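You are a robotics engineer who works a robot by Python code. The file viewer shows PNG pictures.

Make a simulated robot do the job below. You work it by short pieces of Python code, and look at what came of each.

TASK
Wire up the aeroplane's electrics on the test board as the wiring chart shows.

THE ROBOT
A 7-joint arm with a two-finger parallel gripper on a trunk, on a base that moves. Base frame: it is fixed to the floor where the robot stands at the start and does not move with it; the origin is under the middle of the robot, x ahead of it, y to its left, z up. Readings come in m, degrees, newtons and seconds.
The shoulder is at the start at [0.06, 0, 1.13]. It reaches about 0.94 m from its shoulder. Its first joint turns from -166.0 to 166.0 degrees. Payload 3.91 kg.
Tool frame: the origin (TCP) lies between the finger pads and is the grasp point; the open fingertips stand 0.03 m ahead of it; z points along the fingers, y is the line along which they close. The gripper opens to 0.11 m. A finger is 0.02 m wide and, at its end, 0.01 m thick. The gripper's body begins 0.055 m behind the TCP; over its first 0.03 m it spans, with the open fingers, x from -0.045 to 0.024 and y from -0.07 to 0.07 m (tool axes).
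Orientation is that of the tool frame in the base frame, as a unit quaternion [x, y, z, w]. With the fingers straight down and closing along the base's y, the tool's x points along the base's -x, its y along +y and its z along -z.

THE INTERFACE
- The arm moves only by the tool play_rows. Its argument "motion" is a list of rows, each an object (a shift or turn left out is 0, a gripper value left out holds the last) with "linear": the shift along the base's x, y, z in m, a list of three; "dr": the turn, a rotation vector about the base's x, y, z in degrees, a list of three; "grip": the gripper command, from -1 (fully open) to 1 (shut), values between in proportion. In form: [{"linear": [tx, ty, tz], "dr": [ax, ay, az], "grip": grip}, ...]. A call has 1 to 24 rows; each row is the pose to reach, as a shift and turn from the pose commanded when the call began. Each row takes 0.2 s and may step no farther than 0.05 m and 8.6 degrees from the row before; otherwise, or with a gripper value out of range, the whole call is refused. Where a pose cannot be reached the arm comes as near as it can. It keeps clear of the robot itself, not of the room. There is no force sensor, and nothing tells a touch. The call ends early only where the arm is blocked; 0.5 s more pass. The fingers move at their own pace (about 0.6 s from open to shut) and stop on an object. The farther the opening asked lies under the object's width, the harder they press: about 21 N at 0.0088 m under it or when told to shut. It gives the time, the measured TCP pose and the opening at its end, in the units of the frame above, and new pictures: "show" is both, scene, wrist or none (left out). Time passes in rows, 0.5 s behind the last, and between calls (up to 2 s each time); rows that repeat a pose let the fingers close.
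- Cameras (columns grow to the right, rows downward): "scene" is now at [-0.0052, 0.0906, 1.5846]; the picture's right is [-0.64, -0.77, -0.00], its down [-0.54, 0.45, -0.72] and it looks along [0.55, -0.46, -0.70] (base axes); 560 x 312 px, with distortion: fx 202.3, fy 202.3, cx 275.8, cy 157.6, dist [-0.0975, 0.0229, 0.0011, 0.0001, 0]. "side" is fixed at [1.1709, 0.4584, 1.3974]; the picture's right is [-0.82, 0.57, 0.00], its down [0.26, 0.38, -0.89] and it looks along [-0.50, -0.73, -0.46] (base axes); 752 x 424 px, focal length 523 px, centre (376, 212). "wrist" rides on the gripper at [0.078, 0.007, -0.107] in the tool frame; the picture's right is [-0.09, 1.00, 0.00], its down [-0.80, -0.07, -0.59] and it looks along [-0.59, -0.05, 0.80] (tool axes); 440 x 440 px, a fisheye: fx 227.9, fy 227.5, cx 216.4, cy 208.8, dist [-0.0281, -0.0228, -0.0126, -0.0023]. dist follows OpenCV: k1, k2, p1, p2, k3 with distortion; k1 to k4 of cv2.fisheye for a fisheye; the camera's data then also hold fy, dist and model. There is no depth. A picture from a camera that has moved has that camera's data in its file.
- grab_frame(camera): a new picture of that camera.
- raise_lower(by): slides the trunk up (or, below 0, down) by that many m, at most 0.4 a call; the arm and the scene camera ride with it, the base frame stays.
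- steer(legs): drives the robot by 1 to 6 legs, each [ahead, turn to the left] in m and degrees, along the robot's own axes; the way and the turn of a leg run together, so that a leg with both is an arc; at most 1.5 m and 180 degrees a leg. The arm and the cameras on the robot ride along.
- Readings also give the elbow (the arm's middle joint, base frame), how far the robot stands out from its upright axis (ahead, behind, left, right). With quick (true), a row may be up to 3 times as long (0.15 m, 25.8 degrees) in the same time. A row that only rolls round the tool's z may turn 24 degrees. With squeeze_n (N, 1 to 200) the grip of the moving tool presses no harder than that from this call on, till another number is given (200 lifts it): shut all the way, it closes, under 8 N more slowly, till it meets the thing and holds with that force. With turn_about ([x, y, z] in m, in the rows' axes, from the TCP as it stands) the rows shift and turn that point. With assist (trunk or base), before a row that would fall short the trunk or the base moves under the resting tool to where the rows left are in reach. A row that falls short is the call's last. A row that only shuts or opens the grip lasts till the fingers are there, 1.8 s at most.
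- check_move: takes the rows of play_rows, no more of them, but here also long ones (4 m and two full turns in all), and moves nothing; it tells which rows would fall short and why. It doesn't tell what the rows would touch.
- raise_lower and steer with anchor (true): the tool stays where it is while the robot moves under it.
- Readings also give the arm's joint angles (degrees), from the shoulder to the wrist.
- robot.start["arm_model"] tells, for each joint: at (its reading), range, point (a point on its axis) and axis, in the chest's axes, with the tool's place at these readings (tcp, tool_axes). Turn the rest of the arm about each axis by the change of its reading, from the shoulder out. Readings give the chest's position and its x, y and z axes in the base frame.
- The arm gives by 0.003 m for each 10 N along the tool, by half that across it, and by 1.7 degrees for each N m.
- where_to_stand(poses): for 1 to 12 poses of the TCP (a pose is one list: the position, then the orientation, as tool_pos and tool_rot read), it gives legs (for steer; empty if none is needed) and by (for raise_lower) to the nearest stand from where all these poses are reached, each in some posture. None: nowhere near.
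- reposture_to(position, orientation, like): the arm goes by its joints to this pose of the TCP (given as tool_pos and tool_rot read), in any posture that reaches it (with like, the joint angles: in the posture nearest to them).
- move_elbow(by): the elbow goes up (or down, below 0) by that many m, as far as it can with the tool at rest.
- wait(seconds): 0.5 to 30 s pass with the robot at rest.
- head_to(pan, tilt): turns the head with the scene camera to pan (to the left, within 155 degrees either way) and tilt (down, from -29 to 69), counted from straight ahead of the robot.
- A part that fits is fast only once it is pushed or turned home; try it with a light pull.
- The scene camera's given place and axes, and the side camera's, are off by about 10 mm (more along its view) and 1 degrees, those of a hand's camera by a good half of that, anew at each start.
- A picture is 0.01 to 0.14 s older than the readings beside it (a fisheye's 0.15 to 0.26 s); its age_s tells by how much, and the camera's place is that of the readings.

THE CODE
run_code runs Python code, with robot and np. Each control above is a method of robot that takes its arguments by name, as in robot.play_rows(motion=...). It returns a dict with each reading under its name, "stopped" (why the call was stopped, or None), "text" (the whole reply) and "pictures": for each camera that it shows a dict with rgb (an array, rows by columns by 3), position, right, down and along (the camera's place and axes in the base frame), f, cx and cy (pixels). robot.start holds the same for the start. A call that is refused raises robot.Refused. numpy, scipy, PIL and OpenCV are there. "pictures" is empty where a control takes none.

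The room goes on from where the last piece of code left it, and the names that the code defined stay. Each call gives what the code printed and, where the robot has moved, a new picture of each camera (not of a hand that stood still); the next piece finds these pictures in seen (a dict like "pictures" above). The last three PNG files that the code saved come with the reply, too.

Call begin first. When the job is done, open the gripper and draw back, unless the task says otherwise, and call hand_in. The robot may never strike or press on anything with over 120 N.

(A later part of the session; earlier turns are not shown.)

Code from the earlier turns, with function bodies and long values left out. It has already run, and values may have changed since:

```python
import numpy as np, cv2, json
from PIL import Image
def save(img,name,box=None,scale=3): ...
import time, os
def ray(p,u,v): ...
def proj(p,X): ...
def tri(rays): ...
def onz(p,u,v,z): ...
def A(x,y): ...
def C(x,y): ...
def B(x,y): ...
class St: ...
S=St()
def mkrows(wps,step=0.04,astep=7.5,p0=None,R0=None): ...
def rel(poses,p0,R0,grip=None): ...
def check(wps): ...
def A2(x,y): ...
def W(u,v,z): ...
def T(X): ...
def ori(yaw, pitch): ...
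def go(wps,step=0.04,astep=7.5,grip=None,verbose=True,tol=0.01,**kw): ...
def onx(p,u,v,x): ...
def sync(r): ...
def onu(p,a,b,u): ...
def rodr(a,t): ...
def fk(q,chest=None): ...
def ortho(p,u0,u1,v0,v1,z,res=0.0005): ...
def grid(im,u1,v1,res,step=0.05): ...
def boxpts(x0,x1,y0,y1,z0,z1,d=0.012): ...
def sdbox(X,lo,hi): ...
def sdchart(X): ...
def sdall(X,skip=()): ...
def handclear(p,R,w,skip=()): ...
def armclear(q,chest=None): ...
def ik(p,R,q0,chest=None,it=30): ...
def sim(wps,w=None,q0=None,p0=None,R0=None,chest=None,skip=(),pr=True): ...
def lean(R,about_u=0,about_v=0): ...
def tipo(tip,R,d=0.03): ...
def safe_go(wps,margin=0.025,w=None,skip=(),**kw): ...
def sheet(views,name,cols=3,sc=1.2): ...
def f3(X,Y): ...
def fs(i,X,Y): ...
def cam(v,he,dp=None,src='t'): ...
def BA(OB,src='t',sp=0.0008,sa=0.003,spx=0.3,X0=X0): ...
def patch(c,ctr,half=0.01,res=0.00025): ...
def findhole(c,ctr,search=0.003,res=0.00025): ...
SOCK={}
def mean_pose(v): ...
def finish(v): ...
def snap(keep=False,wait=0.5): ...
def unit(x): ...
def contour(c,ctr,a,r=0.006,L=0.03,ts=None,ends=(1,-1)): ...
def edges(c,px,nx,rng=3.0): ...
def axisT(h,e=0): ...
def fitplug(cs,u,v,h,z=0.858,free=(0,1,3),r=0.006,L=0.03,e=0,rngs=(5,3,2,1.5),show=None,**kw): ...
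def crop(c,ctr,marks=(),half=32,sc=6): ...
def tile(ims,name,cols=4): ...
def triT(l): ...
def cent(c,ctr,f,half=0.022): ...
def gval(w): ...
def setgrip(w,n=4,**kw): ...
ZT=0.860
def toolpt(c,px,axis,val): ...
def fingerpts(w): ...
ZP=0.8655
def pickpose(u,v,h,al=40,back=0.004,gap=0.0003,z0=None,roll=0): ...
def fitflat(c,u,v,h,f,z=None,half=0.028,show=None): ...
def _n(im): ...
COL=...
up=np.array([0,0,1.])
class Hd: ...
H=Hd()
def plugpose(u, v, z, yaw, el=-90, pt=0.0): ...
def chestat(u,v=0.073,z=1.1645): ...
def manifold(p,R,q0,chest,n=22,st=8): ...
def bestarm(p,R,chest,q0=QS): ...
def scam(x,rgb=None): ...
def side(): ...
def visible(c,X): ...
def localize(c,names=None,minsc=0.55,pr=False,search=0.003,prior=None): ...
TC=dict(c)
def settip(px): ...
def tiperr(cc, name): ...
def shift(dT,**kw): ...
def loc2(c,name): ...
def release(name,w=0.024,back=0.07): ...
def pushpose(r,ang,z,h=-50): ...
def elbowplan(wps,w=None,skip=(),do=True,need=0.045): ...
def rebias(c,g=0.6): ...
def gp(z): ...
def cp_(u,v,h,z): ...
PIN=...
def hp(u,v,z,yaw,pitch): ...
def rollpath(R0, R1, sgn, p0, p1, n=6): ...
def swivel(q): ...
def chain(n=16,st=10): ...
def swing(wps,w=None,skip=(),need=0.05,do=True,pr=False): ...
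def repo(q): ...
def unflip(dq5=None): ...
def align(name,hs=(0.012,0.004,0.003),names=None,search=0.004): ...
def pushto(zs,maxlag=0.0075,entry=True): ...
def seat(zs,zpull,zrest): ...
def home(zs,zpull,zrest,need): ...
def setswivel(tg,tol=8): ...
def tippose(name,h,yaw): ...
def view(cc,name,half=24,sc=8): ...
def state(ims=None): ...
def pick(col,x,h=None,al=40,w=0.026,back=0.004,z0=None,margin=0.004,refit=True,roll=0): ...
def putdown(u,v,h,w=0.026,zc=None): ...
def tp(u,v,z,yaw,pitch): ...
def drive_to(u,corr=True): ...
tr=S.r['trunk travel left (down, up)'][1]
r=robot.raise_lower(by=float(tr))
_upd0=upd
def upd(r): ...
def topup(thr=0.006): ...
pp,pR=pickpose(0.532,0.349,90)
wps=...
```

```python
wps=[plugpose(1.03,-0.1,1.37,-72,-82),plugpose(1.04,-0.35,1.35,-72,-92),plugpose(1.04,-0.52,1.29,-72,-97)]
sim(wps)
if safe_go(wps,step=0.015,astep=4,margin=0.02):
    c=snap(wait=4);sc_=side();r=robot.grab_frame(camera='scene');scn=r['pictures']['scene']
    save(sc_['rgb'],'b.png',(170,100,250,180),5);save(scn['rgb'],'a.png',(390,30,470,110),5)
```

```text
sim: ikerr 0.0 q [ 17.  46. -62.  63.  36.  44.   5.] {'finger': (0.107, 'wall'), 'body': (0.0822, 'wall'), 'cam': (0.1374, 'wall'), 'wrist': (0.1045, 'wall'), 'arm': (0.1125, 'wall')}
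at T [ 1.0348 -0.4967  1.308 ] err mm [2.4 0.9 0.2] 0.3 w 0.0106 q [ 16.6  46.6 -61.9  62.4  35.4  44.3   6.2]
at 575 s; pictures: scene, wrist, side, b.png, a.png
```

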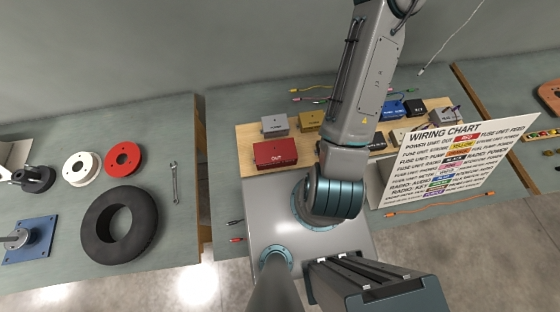

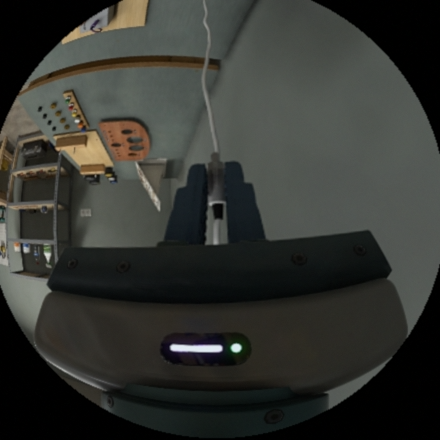

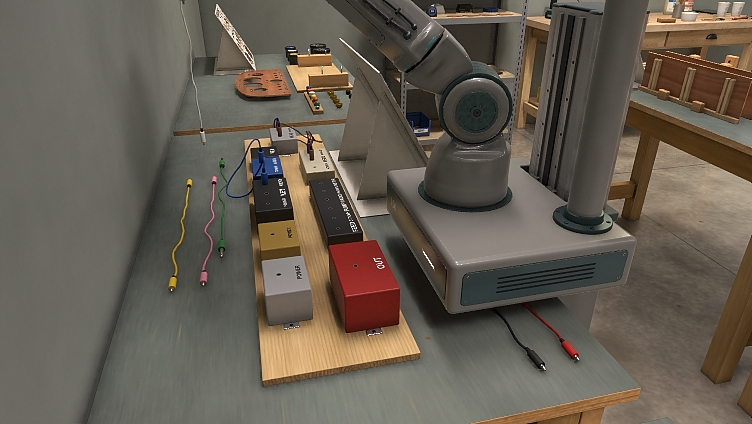

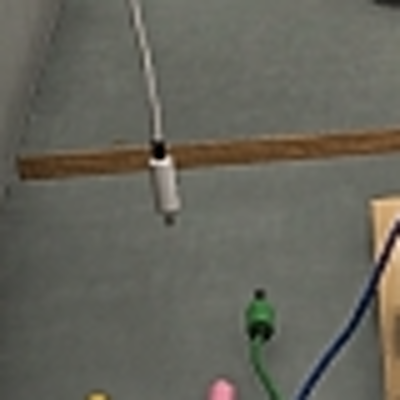

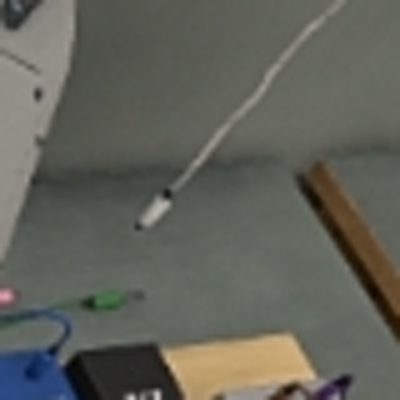

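```python
Xt,_=triT([ray(sc_,170+170/5-.4,100+224/5-.4),ray(scn,390+136/5-.4,30+229/5-.4)]);print('tip',Xt)
zt=1.29-(Xt[2]-ZT)+0.004;du=1.058-Xt[0]
wps=[plugpose(1.04+du,-0.51,zt,-74,-96),plugpose(1.055,-0.43,zt-0.03,-80,-90),plugpose(1.06,-0.33,zt-0.085,-85,-85),plugpose(1.06,-0.23,zt-0.15,-88,-80),plugpose(1.06,-0.15,1.05,-88,-75)]
sk=SOCK['M_POW']
w2=[plugpose(0.98,-0.25,1.10,-100,-85),plugpose(0.86,-0.33,1.09,-110),plugpose(0.79,-0.34,1.03,-110),tippose('M_POW',0.025,-108)];fin=[tippose('M_POW',-0.012,-108)]
sim(wps);sim(wps+w2+fin)
if safe_go(wps,step=0.012,astep=4,margin=0.015):
    sc_=side();save(sc_['rgb'],'b.png',(150,100,290,230),4)
```

```text
tip [ 1.0462 -0.5446  0.9128]
sim: ikerr 0.0 q [-32.  53. -70. 103.  37.  46.  42.] {'finger': (0.0832, 'wall'), 'body': (0.047, 'wall'), 'cam': (0.0774, 'wall'), 'wrist': (0.0389, 'wall'), 'arm': (0.0469, 'wall')}
sim: ikerr 0.0 q [  8.  52. -45. 129.  42.  -6.  31.] {'finger': (0.0005, 'meter'), 'body': (0.0406, 'chart'), 'cam': (0.0172, 'radio'), 'wrist': (0.0389, 'wall'), 'arm': (0.0469, 'wall')}
at T [ 1.0591 -0.1333  1.075 ] err mm [-0.1  1.4 -0.4] 0.3 w 0.0106 q [-32.6  53.4 -70.4 103.5  38.   45.8  41.3]
at 584 s; pictures: scene, wrist, side, b.png
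```

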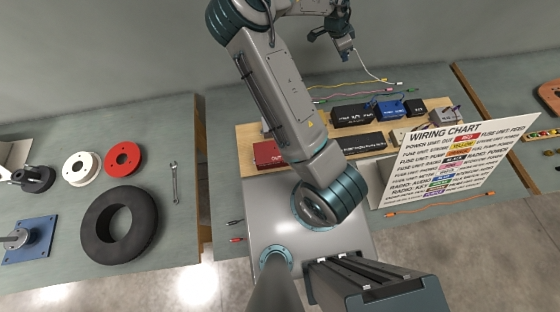

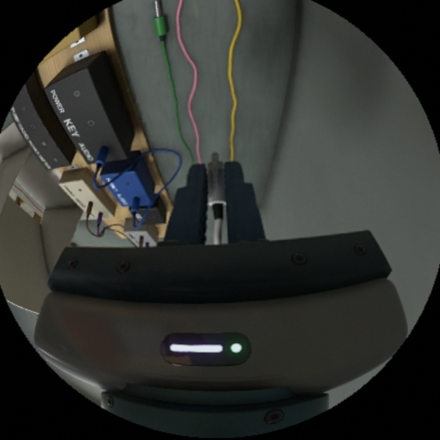

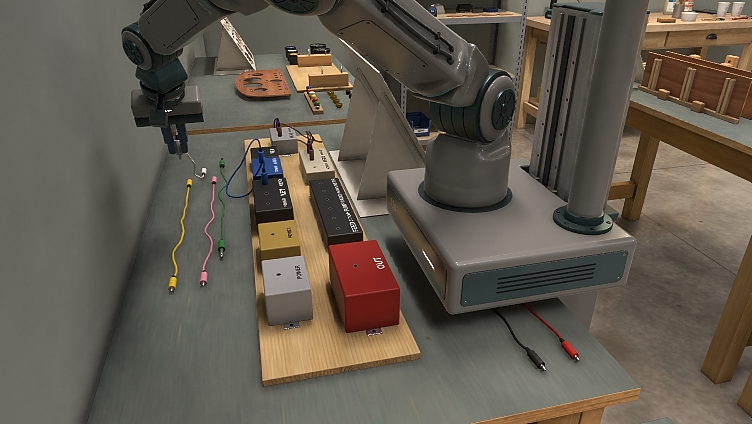

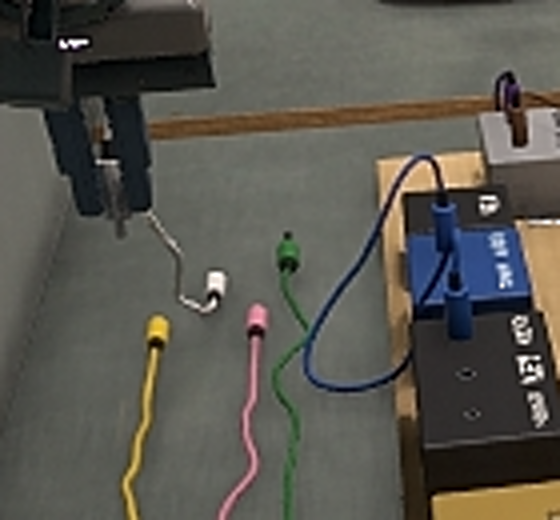

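```python
w2=[plugpose(1.02,-0.25,1.12,-95,-85),plugpose(0.96,-0.37,1.14,-105),plugpose(0.85,-0.39,1.11,-110),plugpose(0.785,-0.35,1.03,-108),tippose('M_POW',0.025,-106)];fin=[tippose('M_POW',-0.012,-106)]
b=swing(w2+fin,need=0.04);sim(w2+fin)
if safe_go(w2,step=0.015,astep=4,margin=0.015):
    c=snap();cc=localize(c,pr=True);print(tiperr(cc,'M_POW'),S.r['chest position'][2])
    tile([crop(cc,np.array([214,140]),[proj(cc,W(*sk)),proj(TC,[H.tip,H.c+0.014*H.a,H.c-0.014*H.a])],half=64,sc=5)],'a.png')
```

```text
elbow ok (0.0521, 'wall') [ 10.  50. -42. 130.  42. -10.  28.]
sim: ikerr 0.0 q [ 10.  50. -42. 130.  42. -10.  28.] {'finger': (0.0005, 'meter'), 'body': (0.0387, 'chart'), 'cam': (0.0184, 'radio'), 'wrist': (0.0441, 'wall'), 'arm': (0.0521, 'wall')}
at T [ 0.7881 -0.3197  0.9748] err mm [1.1 1.5 0.7] 0.13 w 0.0106 q [  3.4  47.6 -50.5 131.1  40.1  -3.5  28.3]
loc [('F_METER', 0.94), ('M_POW', 0.99), ('I_POW', 0.97)] d mm [-0.18  0.02 -0.91] res px 0.28
[0.0012 0.0016 0.0259] 1.1647
at 593 s; pictures: scene, wrist, side, a.png
```

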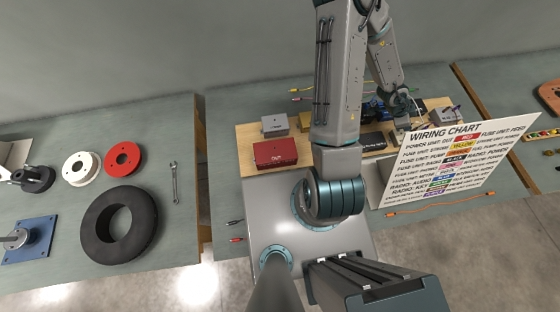

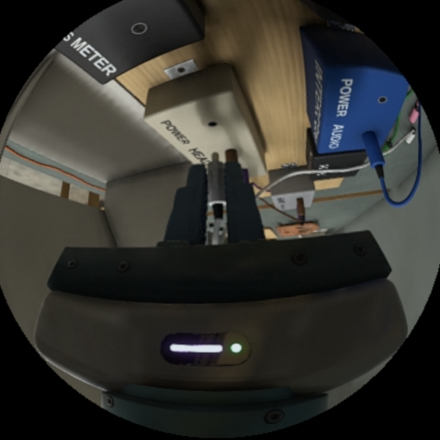

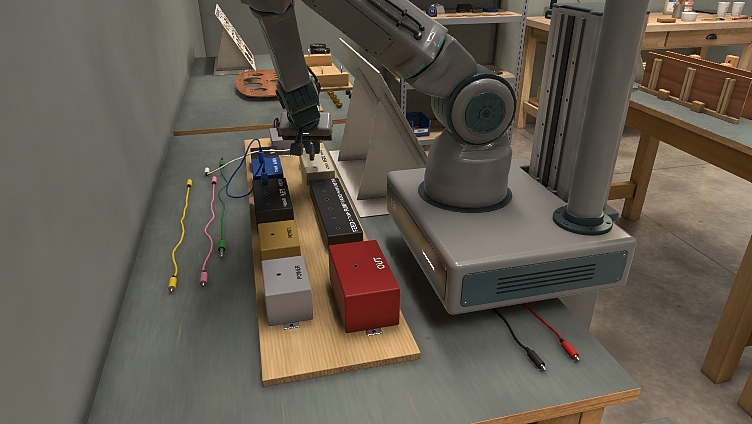

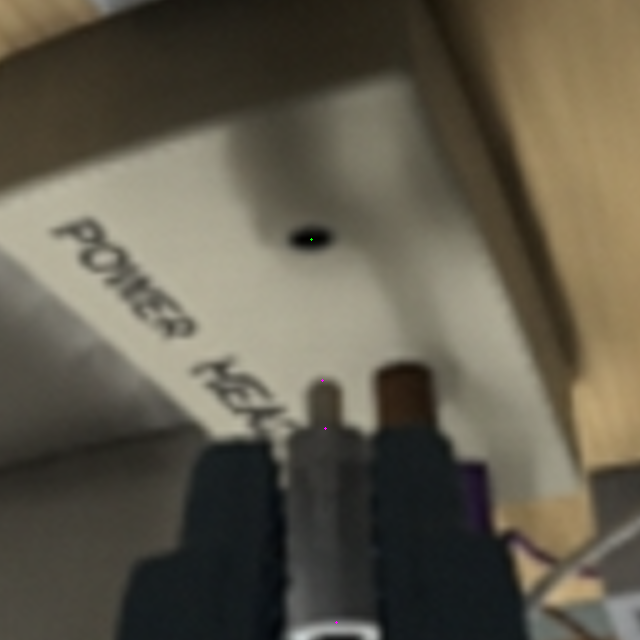

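```python
def align(name,hs=(0.010,0.004,0.003),names=None,search=0.004,fwd=0.0007):
    ims=[];c=snap();f=T(S.cR.apply([0,0,1]));f[2]=0;f=unit(f)*fwd
    for h in hs:
        cc=localize(c,names,search=search);e=tiperr(cc,name)-f;print('  err mm',np.round(e*1000,2),list(cc['obs']))
        shift(-(e-[0,0,h]),step=0.008);c=snap();ims.append(view(localize(c,names,search=search),name))
    cc=localize(c,names,pr=True,search=search);e=tiperr(cc,name)-f;print('  final err mm',np.round(e*1000,2),name in cc['obs'],'axis',T(cc['lR'].apply(H.a)))
    H.e=e;H.ref_cp=S.cp-W(*(e*[0.6,0.6,1]));H.name=name;H.names=names
    c2=localize(c,[n for n in (names or SOCK) if n!=name]);H.e2=tiperr(c2,name)-e
    tile(ims,'a.png');return e
def state(ims=None):
    c=snap();cc=localize(c,[n for n in (H.names or SOCK) if n!=H.name]);e=tiperr(cc,H.name)-H.e2;cm=T(S.cp-H.ref_cp)
    print('  cmd',np.round(cm*1000,1),'true',np.round(e*1000,1),'lag %.1f'%((e[2]-cm[2])*1000),'w',S.w,'n',len(cc['obs']))
    big=PIN[H.col]>0.02
    if ims is not None: ims.append(crop(cc,np.array([215,164 if big else 172]),[proj(cc,W(*SOCK[H.name])),proj(TC,[H.tip,H.c-0.014*H.a])],half=48 if big else 36,sc=3 if big else 4))
    return e,cm
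e=align('M_POW')
if np.hypot(e[0],e[1])<0.001: e,cm=pushto([0.0,-0.003,-0.0055],maxlag=0.004)
```

```text
err mm [ 1.44  2.29 26.07] ['F_METER', 'M_POW', 'I_POW']
  err mm [0.11 0.07 9.1 ] ['F_METER', 'M_POW', 'T_KEY']
  err mm [-0.1  -1.1   3.93] ['F_METER', 'M_POW']
loc [('F_METER', 0.95), ('M_POW', 0.91), ('I_POW', 0.94), ('T_KEY', 0.57)] d mm [ 0.98 -0.32 -0.16] res px 1.85
  final err mm [-0.07 -0.41  2.88] True axis [-0.0022 -0.0006 -1.    ]
  cmd [0. 0. 0.] true [0.3 0.5 0.1] lag 0.1 w 0.0106 n 2
  cmd [ 0.  0. -3.] true [ 0.1  0.1 -2. ] lag 1.0 w 0.0111 n 2
  cmd [ 0.   0.  -5.5] true [ 0.   0.1 -3.5] lag 2.0 w 0.0111 n 2
at 600 s; pictures: scene, wrist, side, a.png, b.png
```

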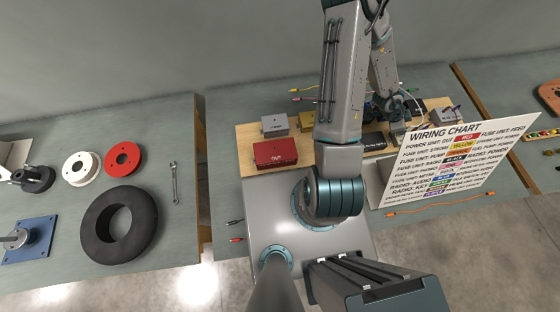

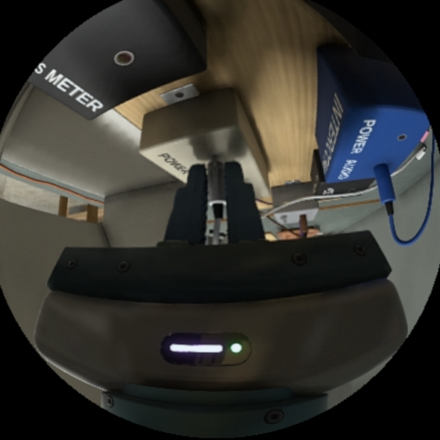

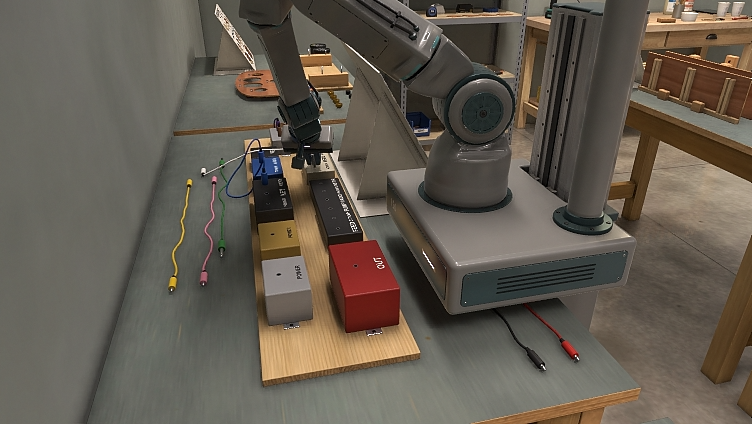

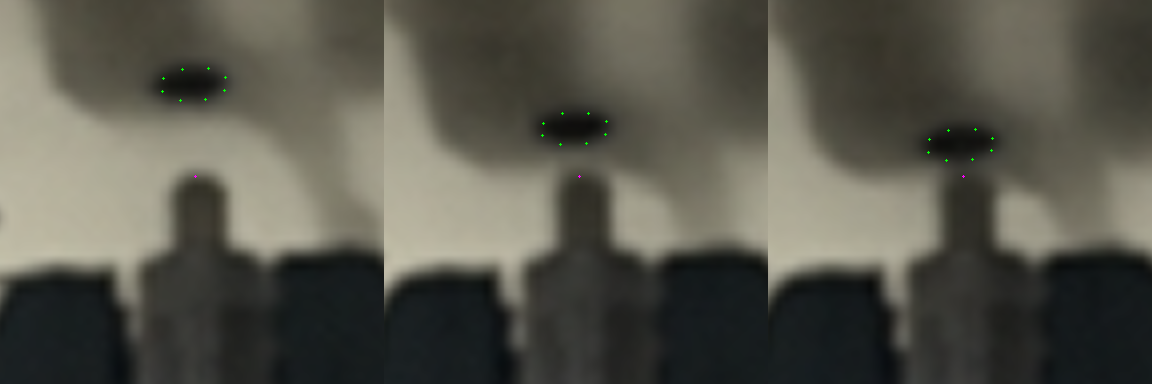

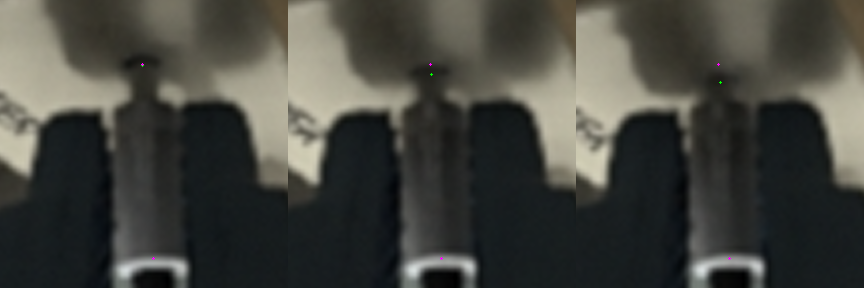

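```python
ok=home([-0.008,-0.010,-0.012,-0.0135,-0.015],-0.0062,-0.0085,-0.0073)
```

```text
cmd [ 0.  0. -8.] true [ 0.1  0.1 -4.7] lag 3.3 w 0.0111 n 2
  cmd [  0.   0. -10.] true [ 0.  -0.  -5.8] lag 4.2 w 0.0111 n 2
  cmd [  0.   0. -12.] true [ 0.1  0.  -6.7] lag 5.3 w 0.0111 n 2
  cmd [  0.    0.  -13.5] true [-0.  -0.1 -9.5] lag 4.0 w 0.0111 n 2
  cmd [  0.   0. -15.] true [ -0.   -0.1 -10.2] lag 4.8 w 0.0111 n 2
  cmd [ 0.   0.  -6.2] true [-0.   0.  -9.9] lag -3.7 w 0.0111 n 2
  cmd [ 0.   0.  -8.5] true [-0.1  0.1 -9.7] lag -1.2 w 0.0111 n 2
at 608 s; pictures: scene, wrist, side, b1.png
```

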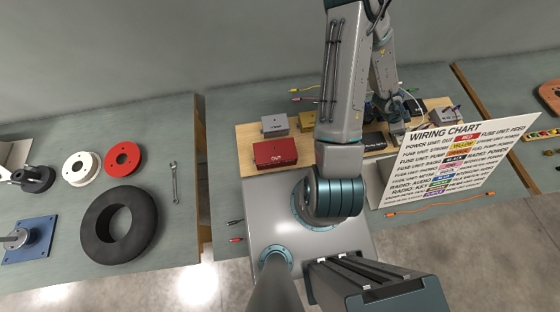

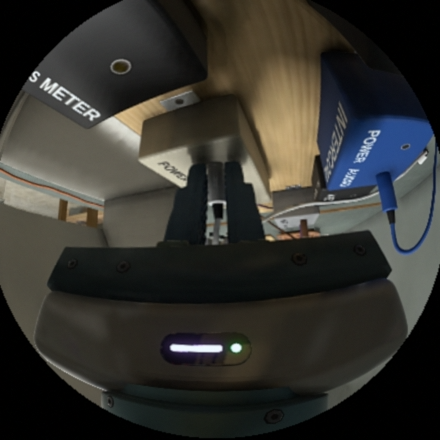

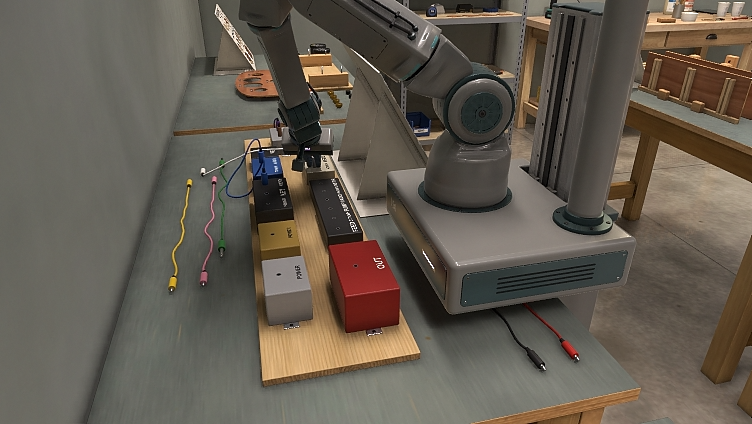

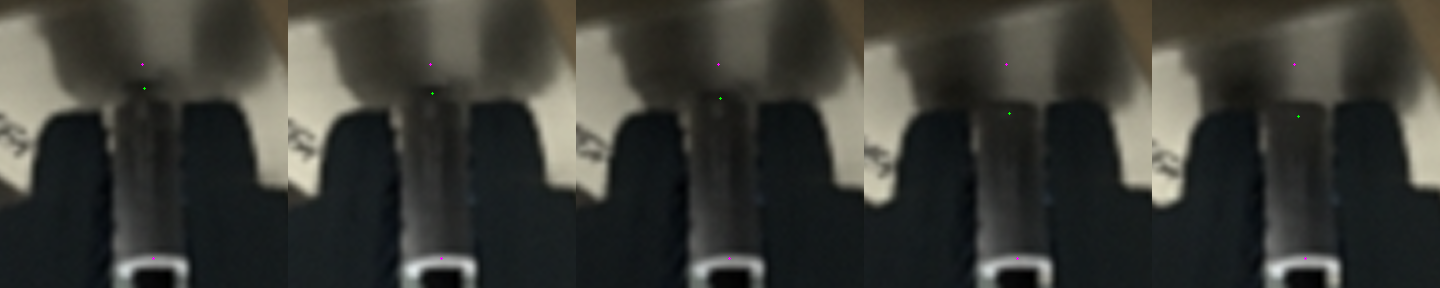

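```python
e,cm=pushto([-0.016,-0.0098],entry=False,maxlag=0.009);os.remove('b.png')
release('M_POW')
wps=[(W(0.83,-0.25,1.14),ori(-103,35)),(W(0.98,-0.36,1.14),ori(-90,25)),(W(1.03,-0.41,1.06),ori(-80,20))]
if safe_go(wps[:1],step=0.03):
    print(S.q);setswivel(60);safe_go(wps[1:],step=0.03);setswivel(65);topup()
    c=snap();rebias(c)
    Image.fromarray(grid(ortho(c,0.92,1.17,-0.60,-0.34,ZP,0.0005),1.17,-0.34,0.0005,0.02)).save('b.png')
```

```text
cmd [  0.   0. -16.] true [ -0.1  -0.2 -10.3] lag 5.7 w 0.0111 n 2
  cmd [ 0.   0.  -9.8] true [ -0.   -0.  -10.3] lag -0.5 w 0.0111 n 2
at T [ 0.8315 -0.2498  1.141 ] err mm [1.5 0.2 1. ] 0.31 w 0.0234 q [-33.6  44.2 -91.9 128.6  32.5  32.2  29.2]
[-33.6  44.2 -91.9 128.6  32.5  32.2  29.2]
swivel 60 [-32.4  54.3 -96.9 128.8  48.5  39.   14.8]
at T [ 1.029  -0.4112  1.061 ] err mm [-1.  -1.2  1. ] 0.21 w 0.0234 q [  9.6  62.7 -65.1  77.   54.8  55.    5.2]
swivel 63 [  7.4  67.5 -72.8  77.1  63.2  59.6   1.9]
at 620 s; pictures: scene, wrist, side, b.png
```

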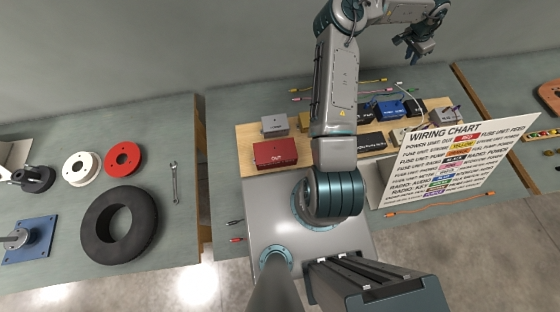

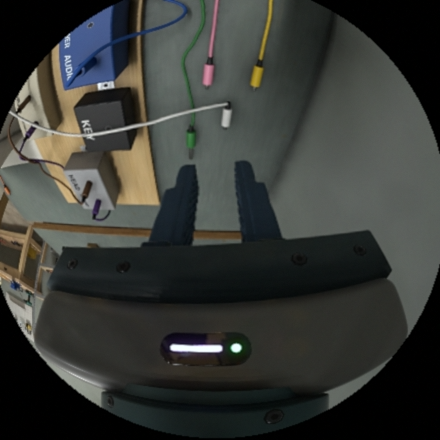

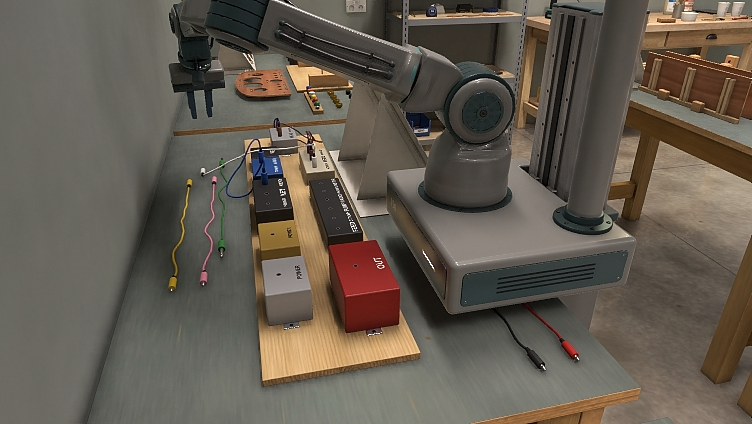

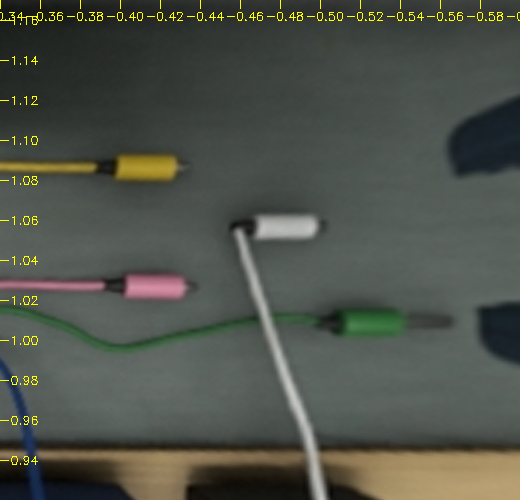

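```python
x,sc=fitflat(c,1.057,-0.483,-90,COL['white']);print(x,sc)
def goto_pick_right(x,hs,mid,w=0.026,back=0.004):
    for h in hs:
        pp,pR=pickpose(x[0],x[1],h,back=back)
        rp=rollpath(S.cR,pR,+1,T(S.cp+S.cR.apply(H.c)),mid);wps=rp+[(pp+0.07*up,pR),(pp,pR)]
        e,q,wst=sim(wps,w=w,pr=False);wst.pop('finger');print(h,round(e,4),np.round(q),min(wst.values()))
        if e<0.002 and abs(q[6])<168 and min(wst.values())[0]>0.012:
            if not safe_go(rp,step=0.03,margin=0.015): return None
            swing(wps[6:],w=w,need=0.035)
            return h if safe_go(wps[6:7],step=0.03,margin=0.012) else None
h=goto_pick_right(x,(-86,-82,-78,-74,-70),(1.01,-0.46,1.07))
if h is not None: pick('white',x,h=h,w=0.026)
```

```text
[  1.0565  -0.483  -90.    ] 0.74
-86 0.043 [  6.  83. -58.  80.  87.   9. 172.] (0.0281, 'table')
-82 0.0201 [  7.  85. -60.  80.  88.  12. 171.] (0.0281, 'table')
-78 0.0002 [  3.  95. -74.  79. 103.  24. 167.] (0.0281, 'table')
at T [ 1.0062 -0.4392  1.0916] err mm [0.2 0.7 0.3] 0.2 w 0.0234 q [ -4.2  76.8 -85.6  96.   93.5  36.3 158.9]
elbow ok (0.059, 'plug R_AUD') [  3.  95. -74.  79. 103.  24. 167.]
at T [ 1.0536 -0.4636  0.9562] err mm [ 1.4 -0.7 -1. ] 0.14 w 0.0234 q [  1.7  89.9 -77.7  82.5  97.3  28.4 168.3]
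fit [  1.057  -0.481 -91.5  ] 0.65
at pick: off [-0.5  0.8 -0.3]
width 0.011
in hand [-0.0002  0.0001  0.0333] heading off 0.0 0.58
tip px [[214.194  146.2715]] (crop: col=171+x/5, row=120+y/5)
at 638 s; pictures: scene, wrist, side, a.png
```

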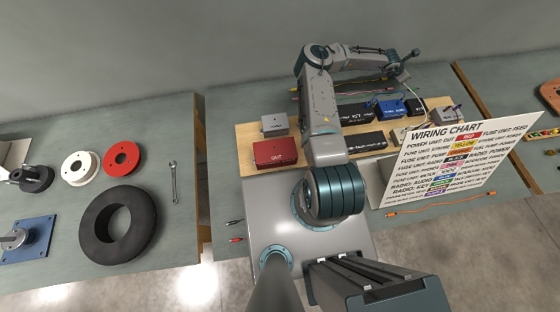

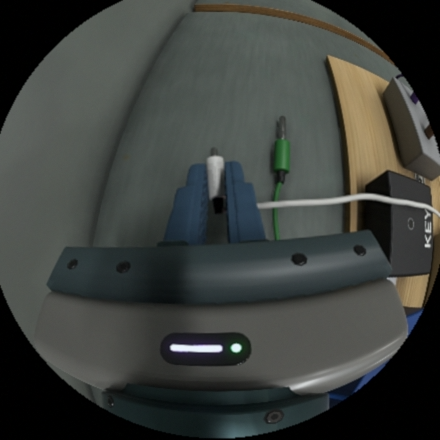

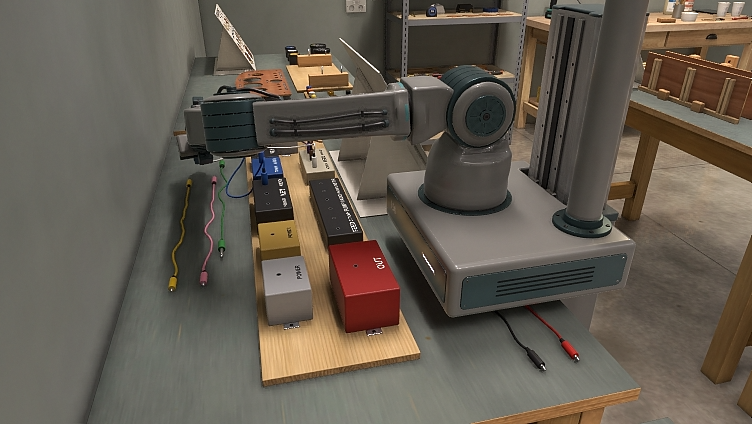

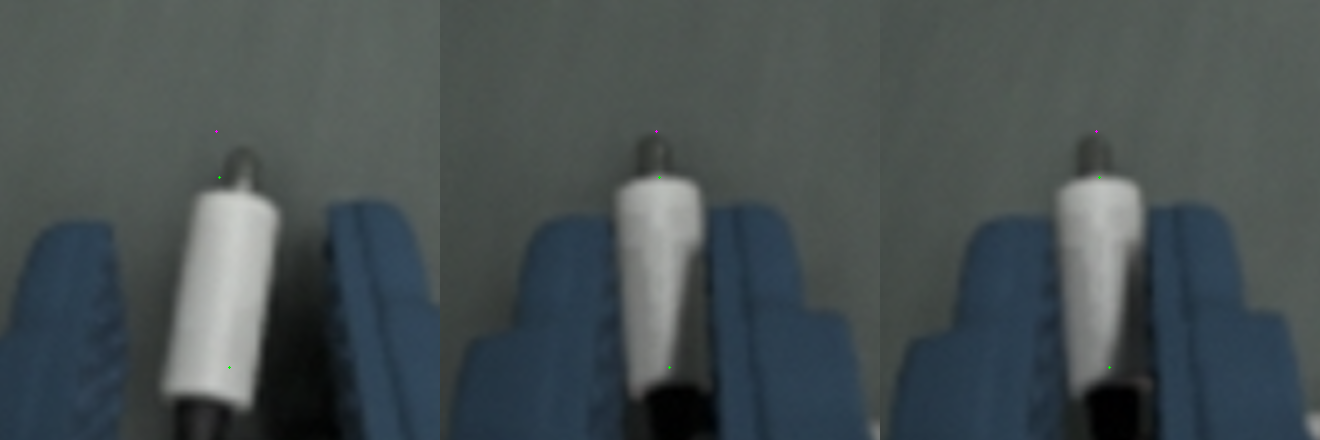

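```python
settip((213.8,147.0));H.c=H.tip-0.022*H.a
sk=SOCK['F_METER']
a0=hp(1.02,-0.47,1.04,108,-45);a1=hp(0.98,-0.45,1.13,110,-42)
rp=rollpath(a1[1],ori(-105,40),-1,(0.98,-0.45,1.13),(0.86,-0.38,1.19))
w2=[plugpose(0.80,-0.29,1.17,-108),plugpose(0.775,-0.26,1.05,-108),tippose('F_METER',0.025,-105)];fin=[tippose('F_METER',-0.014,-105)]
sim([a0,a1]+rp)
if safe_go([a0,a1]+rp[:3],step=0.02,astep=6,margin=0.015):
    setswivel(70)
    if safe_go(rp[3:],step=0.02,astep=6,margin=0.02):
        sim(w2+fin);print(check(w2+fin),S.r['chest position'][2])
```

```text
tip [ 0.0133 -0.      0.0493] along 0.0209228293007774
sim: ikerr 0.0002 q [-15.  54. -95. 106.  41.  46.  20.] {'finger': (0.051, 'table'), 'body': (0.0637, 'plug I_AUD'), 'cam': (0.1025, 'wall'), 'wrist': (0.0802, 'plug I_AUD'), 'arm': (0.0889, 'plug R_AUD')}
at T [ 0.9197 -0.3932  1.1846] err mm [-0.1  1.  -0.4] 0.49 w 0.0109 q [ -8.8  62.2 -94.4 102.3  67.6  49.2  81.2]
at T [ 0.8647 -0.3587  1.2144] err mm [-0.9  0.5  0.1] 0.39 w 0.0109 q [-15.4  53.4 -94.5 106.1  40.1  46.   20.7]
sim: ikerr 0.0001 q [ -3.  45. -40. 142.  60. -14.  19.] {'finger': (0.0027, 'fuse'), 'body': (0.0386, 'chart'), 'cam': (0.0223, 'radio'), 'wrist': (0.0683, 'chart'), 'arm': (0.0794, 'chart')}
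every row is in reach 1.1577
at 648 s; pictures: scene, wrist, side
```

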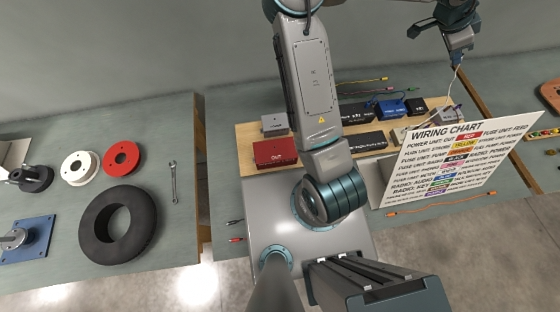

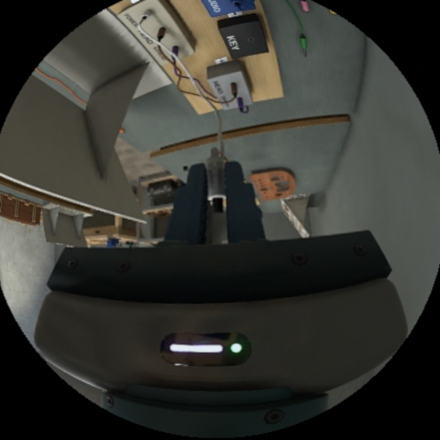

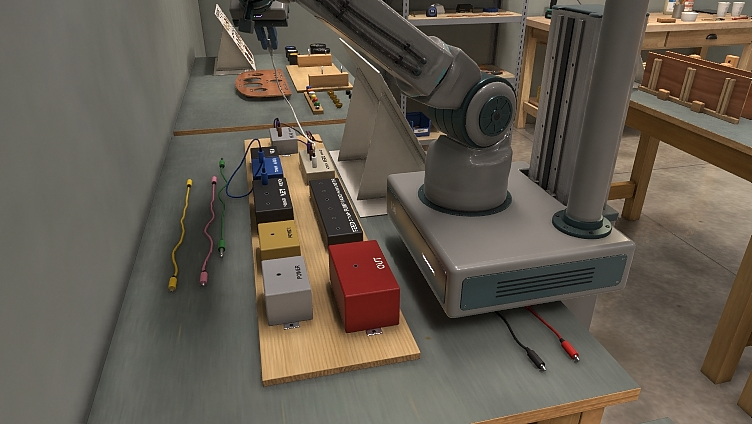

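```python
topup(0.003)
r=upd(robot.steer(legs=[[-0.06,0]],anchor=True));print(r['stopped'],T(np.array(r['chest position'])),np.round(T(S.p-S.cp)*1000,1))
w2=[plugpose(0.785,-0.30,1.17,-118),plugpose(0.755,-0.28,1.07,-120),plugpose(0.755,-0.26,1.01,-118),tippose('F_METER',0.025,-106)];fin=[tippose('F_METER',-0.014,-106)]
sim(w2+fin)
if safe_go(w2,step=0.012,astep=4,margin=0.015):
    c=snap();cc=localize(c,pr=True);print(tiperr(cc,'F_METER'),S.r['chest position'][2])
    tile([crop(cc,np.array([214,140]),[proj(cc,W(*sk)),proj(TC,[H.tip,H.c+0.014*H.a,H.c-0.014*H.a])],half=64,sc=5)],'a.png')
```

```text
trunk topped up 0.007 None [-0.9  0.8 -0. ]
None [0.4488 0.074  1.1622] [ 0.8  1.5 -0.4]
sim: ikerr 0.0001 q [-22.  62. -59. 133.  70.  10.  20.] {'finger': (0.0027, 'fuse'), 'body': (0.0347, 'chart'), 'cam': (0.021, 'radio'), 'wrist': (0.07, 'chart'), 'arm': (0.0816, 'chart')}
at T [ 0.7887 -0.2206  0.9777] err mm [ 1.   0.5 -0.6] 0.47 w 0.0109 q [-27.4  62.1 -68.1 133.3  63.1  17.2  24.2]
loc [('F_RADIO', 0.94), ('F_PHONES', 0.93), ('F_METER', 0.89), ('I_POW', 0.84)] d mm [-0.54  0.36  0.4 ] res px 0.25
[-0.0001  0.0012  0.0242] 1.1609
at 657 s; pictures: scene, wrist, side, a.png
```

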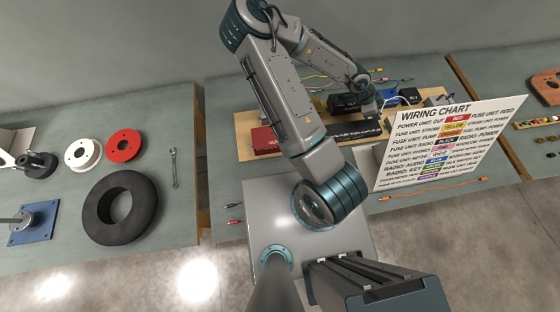

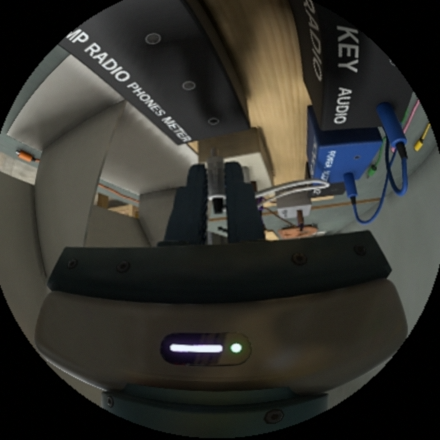

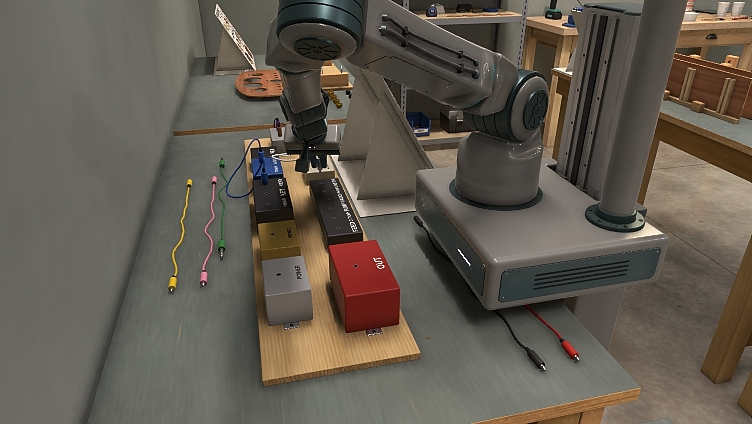

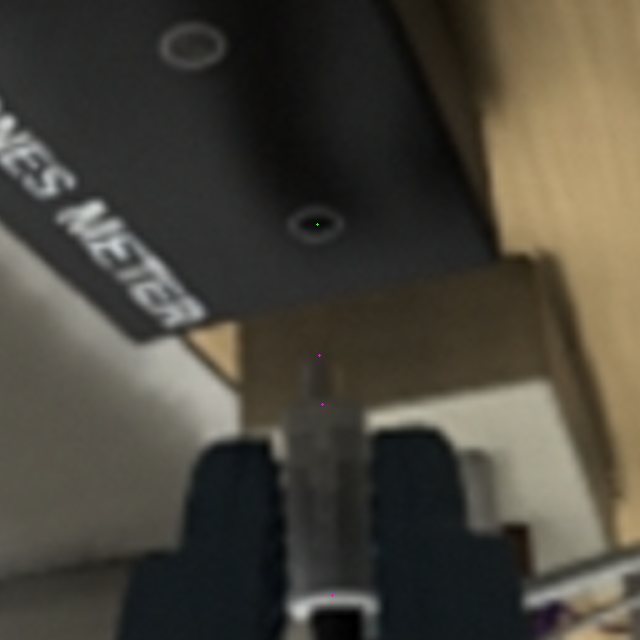

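```python
settip((214.1,147.0))
e=align('F_METER',names=['F_METER','F_PHONES','F_RADIO','F_PUMP'])
if np.hypot(e[0],e[1])<0.001: e,cm=pushto([0.0,-0.003,-0.0055],maxlag=0.004)
```

```text
tip [0.0133 0.0002 0.0493] along 0.021980661516950814
  err mm [ 0.44  2.   24.4 ] ['F_METER', 'F_PHONES', 'F_RADIO']
  err mm [-0.1   0.76 11.42] ['F_METER', 'F_PHONES', 'F_RADIO']
  err mm [-0.2   0.84  3.11] ['F_METER', 'F_PHONES', 'F_RADIO']
loc [('F_METER', 0.62), ('F_PHONES', 0.85), ('F_RADIO', 0.94)] d mm [ 0.72  0.81 -0.32] res px 0.19
  final err mm [-0.33 -1.07  3.18] True axis [-0.0058  0.0034 -1.    ]
at 661 s; pictures: scene, wrist, side, a.png
```

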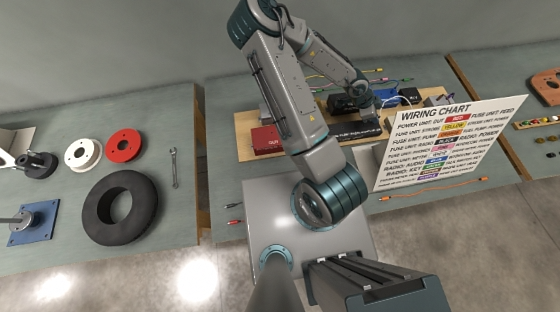

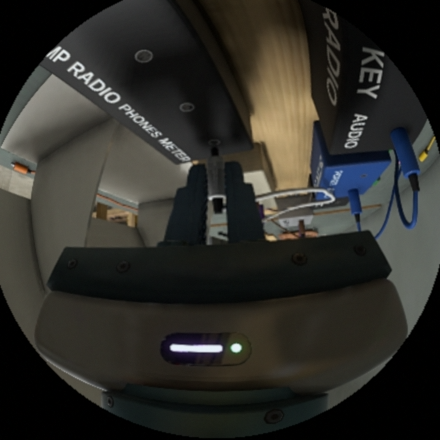

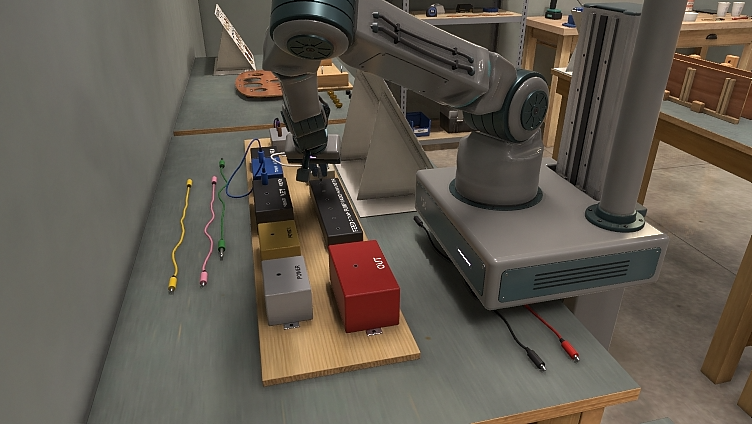

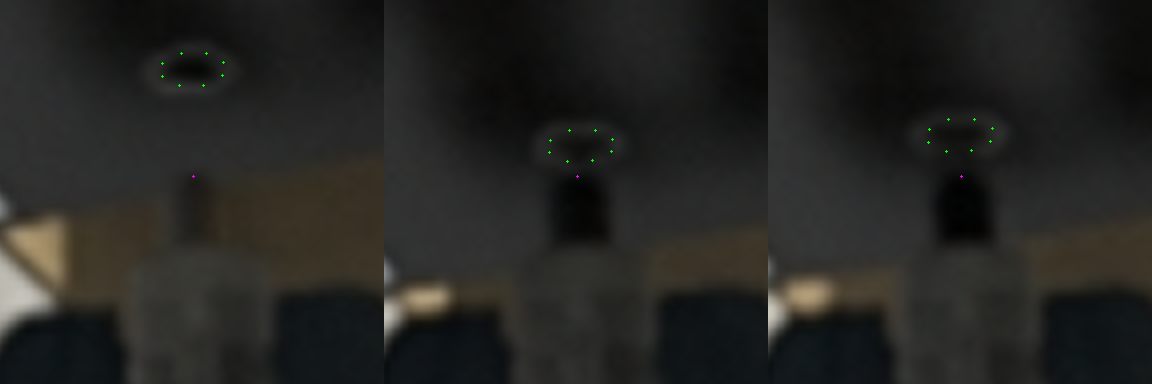

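```python
e,cm=pushto([0.0005,-0.003,-0.0055],maxlag=0.004);os.replace('b.png','a.png')
if e[2]<-0.003: ok=home([-0.009,-0.012,-0.014,-0.0155,-0.0165],-0.0075,-0.0098,-0.0085)
```

```text
cmd [0.  0.  0.5] true [-0.2 -1.   1.2] lag 0.7 w 0.0109 n 2
  cmd [ 0.  0. -3.] true [ 0.2 -0.8 -2. ] lag 1.0 w 0.011 n 2
  cmd [ 0.   0.  -5.5] true [ 0.2 -0.8 -4. ] lag 1.5 w 0.011 n 2
  cmd [ 0.  0. -9.] true [ 0.2 -0.7 -5.7] lag 3.3 w 0.0109 n 2
  cmd [  0.   0. -12.] true [-0.1 -0.7 -9.4] lag 2.6 w 0.0109 n 2
  cmd [  0.   0. -14.] true [ -0.   -0.6 -10.2] lag 3.8 w 0.0109 n 2
  cmd [  0.    0.  -15.5] true [  0.1  -0.8 -10.3] lag 5.2 w 0.0109 n 2
  cmd [  0.    0.  -16.5] true [ -0.1  -0.8 -10.4] lag 6.1 w 0.0109 n 2
  cmd [ 0.   0.  -7.5] true [-0.1 -0.4 -9.4] lag -1.9 w 0.0109 n 2
  cmd [ 0.   0.  -9.8] true [-0.1 -0.7 -9.2] lag 0.6 w 0.0109 n 2
at 672 s; pictures: scene, wrist, side, a.png, b1.png
```

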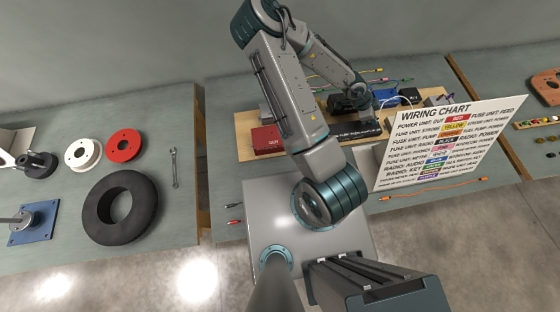

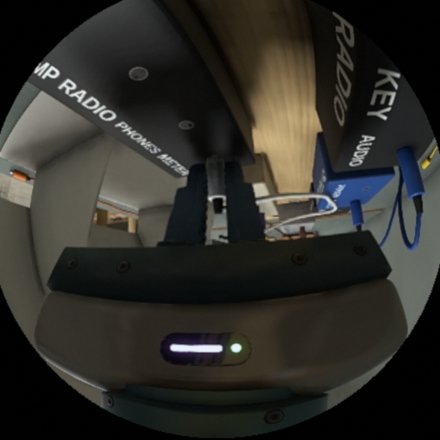

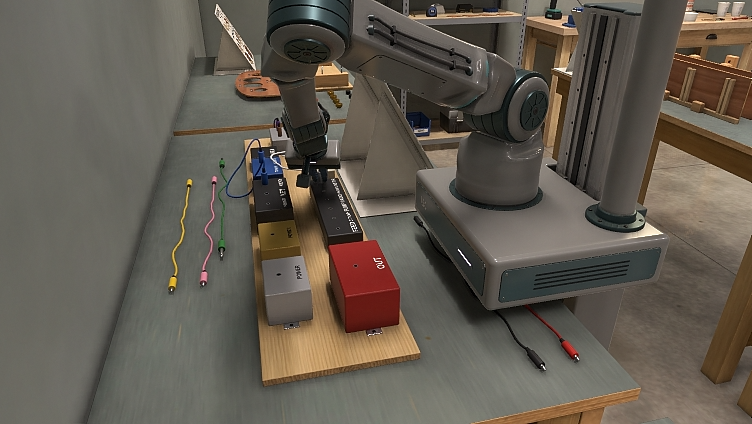

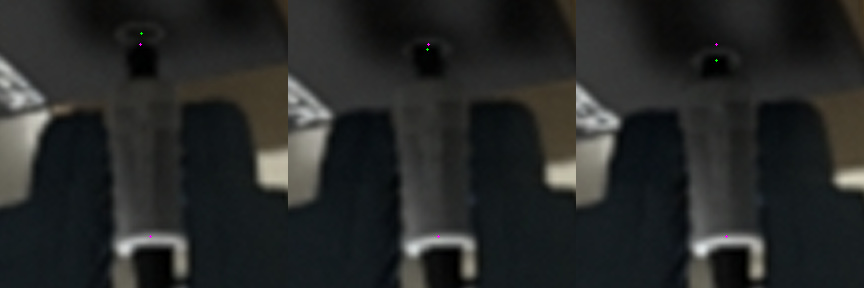

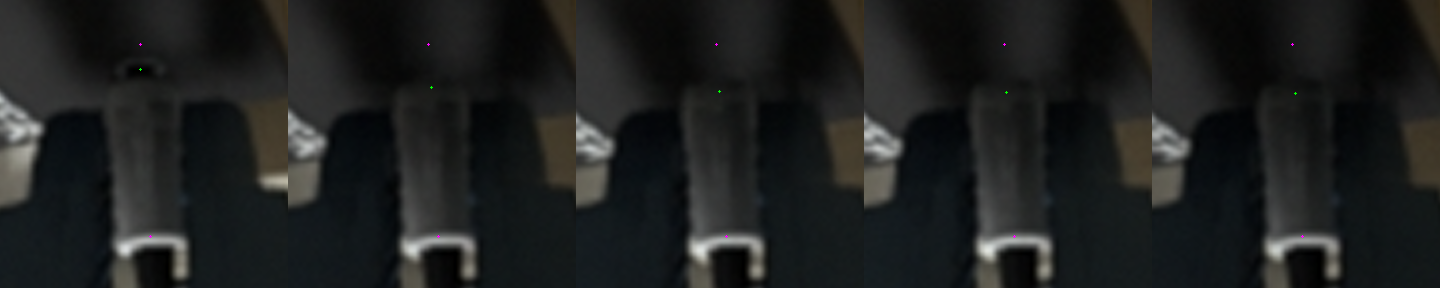

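```python
e,cm=pushto([-0.0155,-0.0112],entry=False,maxlag=0.009);os.remove('b.png')
release('F_METER');c=snap();save(c['rgb'],'a.png',(100,40,440,250),3)
safe_go([(W(0.85,-0.12,1.14),ori(-100,25))],step=0.03);c=snap();save(c['rgb'],'b.png',(40,0,440,250),3)
```

```text
cmd [  0.    0.  -15.5] true [ -0.1  -0.7 -10.2] lag 5.3 w 0.0109 n 2
  cmd [  0.    0.  -11.2] true [ -0.1  -0.7 -10.3] lag 0.9 w 0.0109 n 2
at T [ 0.8501 -0.1197  1.1387] err mm [ 0.1  0.3 -1.3] 0.33 w 0.0237 q [-50.4  53.7 -97.4 124.7  41.5  54.   33.8]
at 680 s; pictures: scene, wrist, side, a.png, b.png
```

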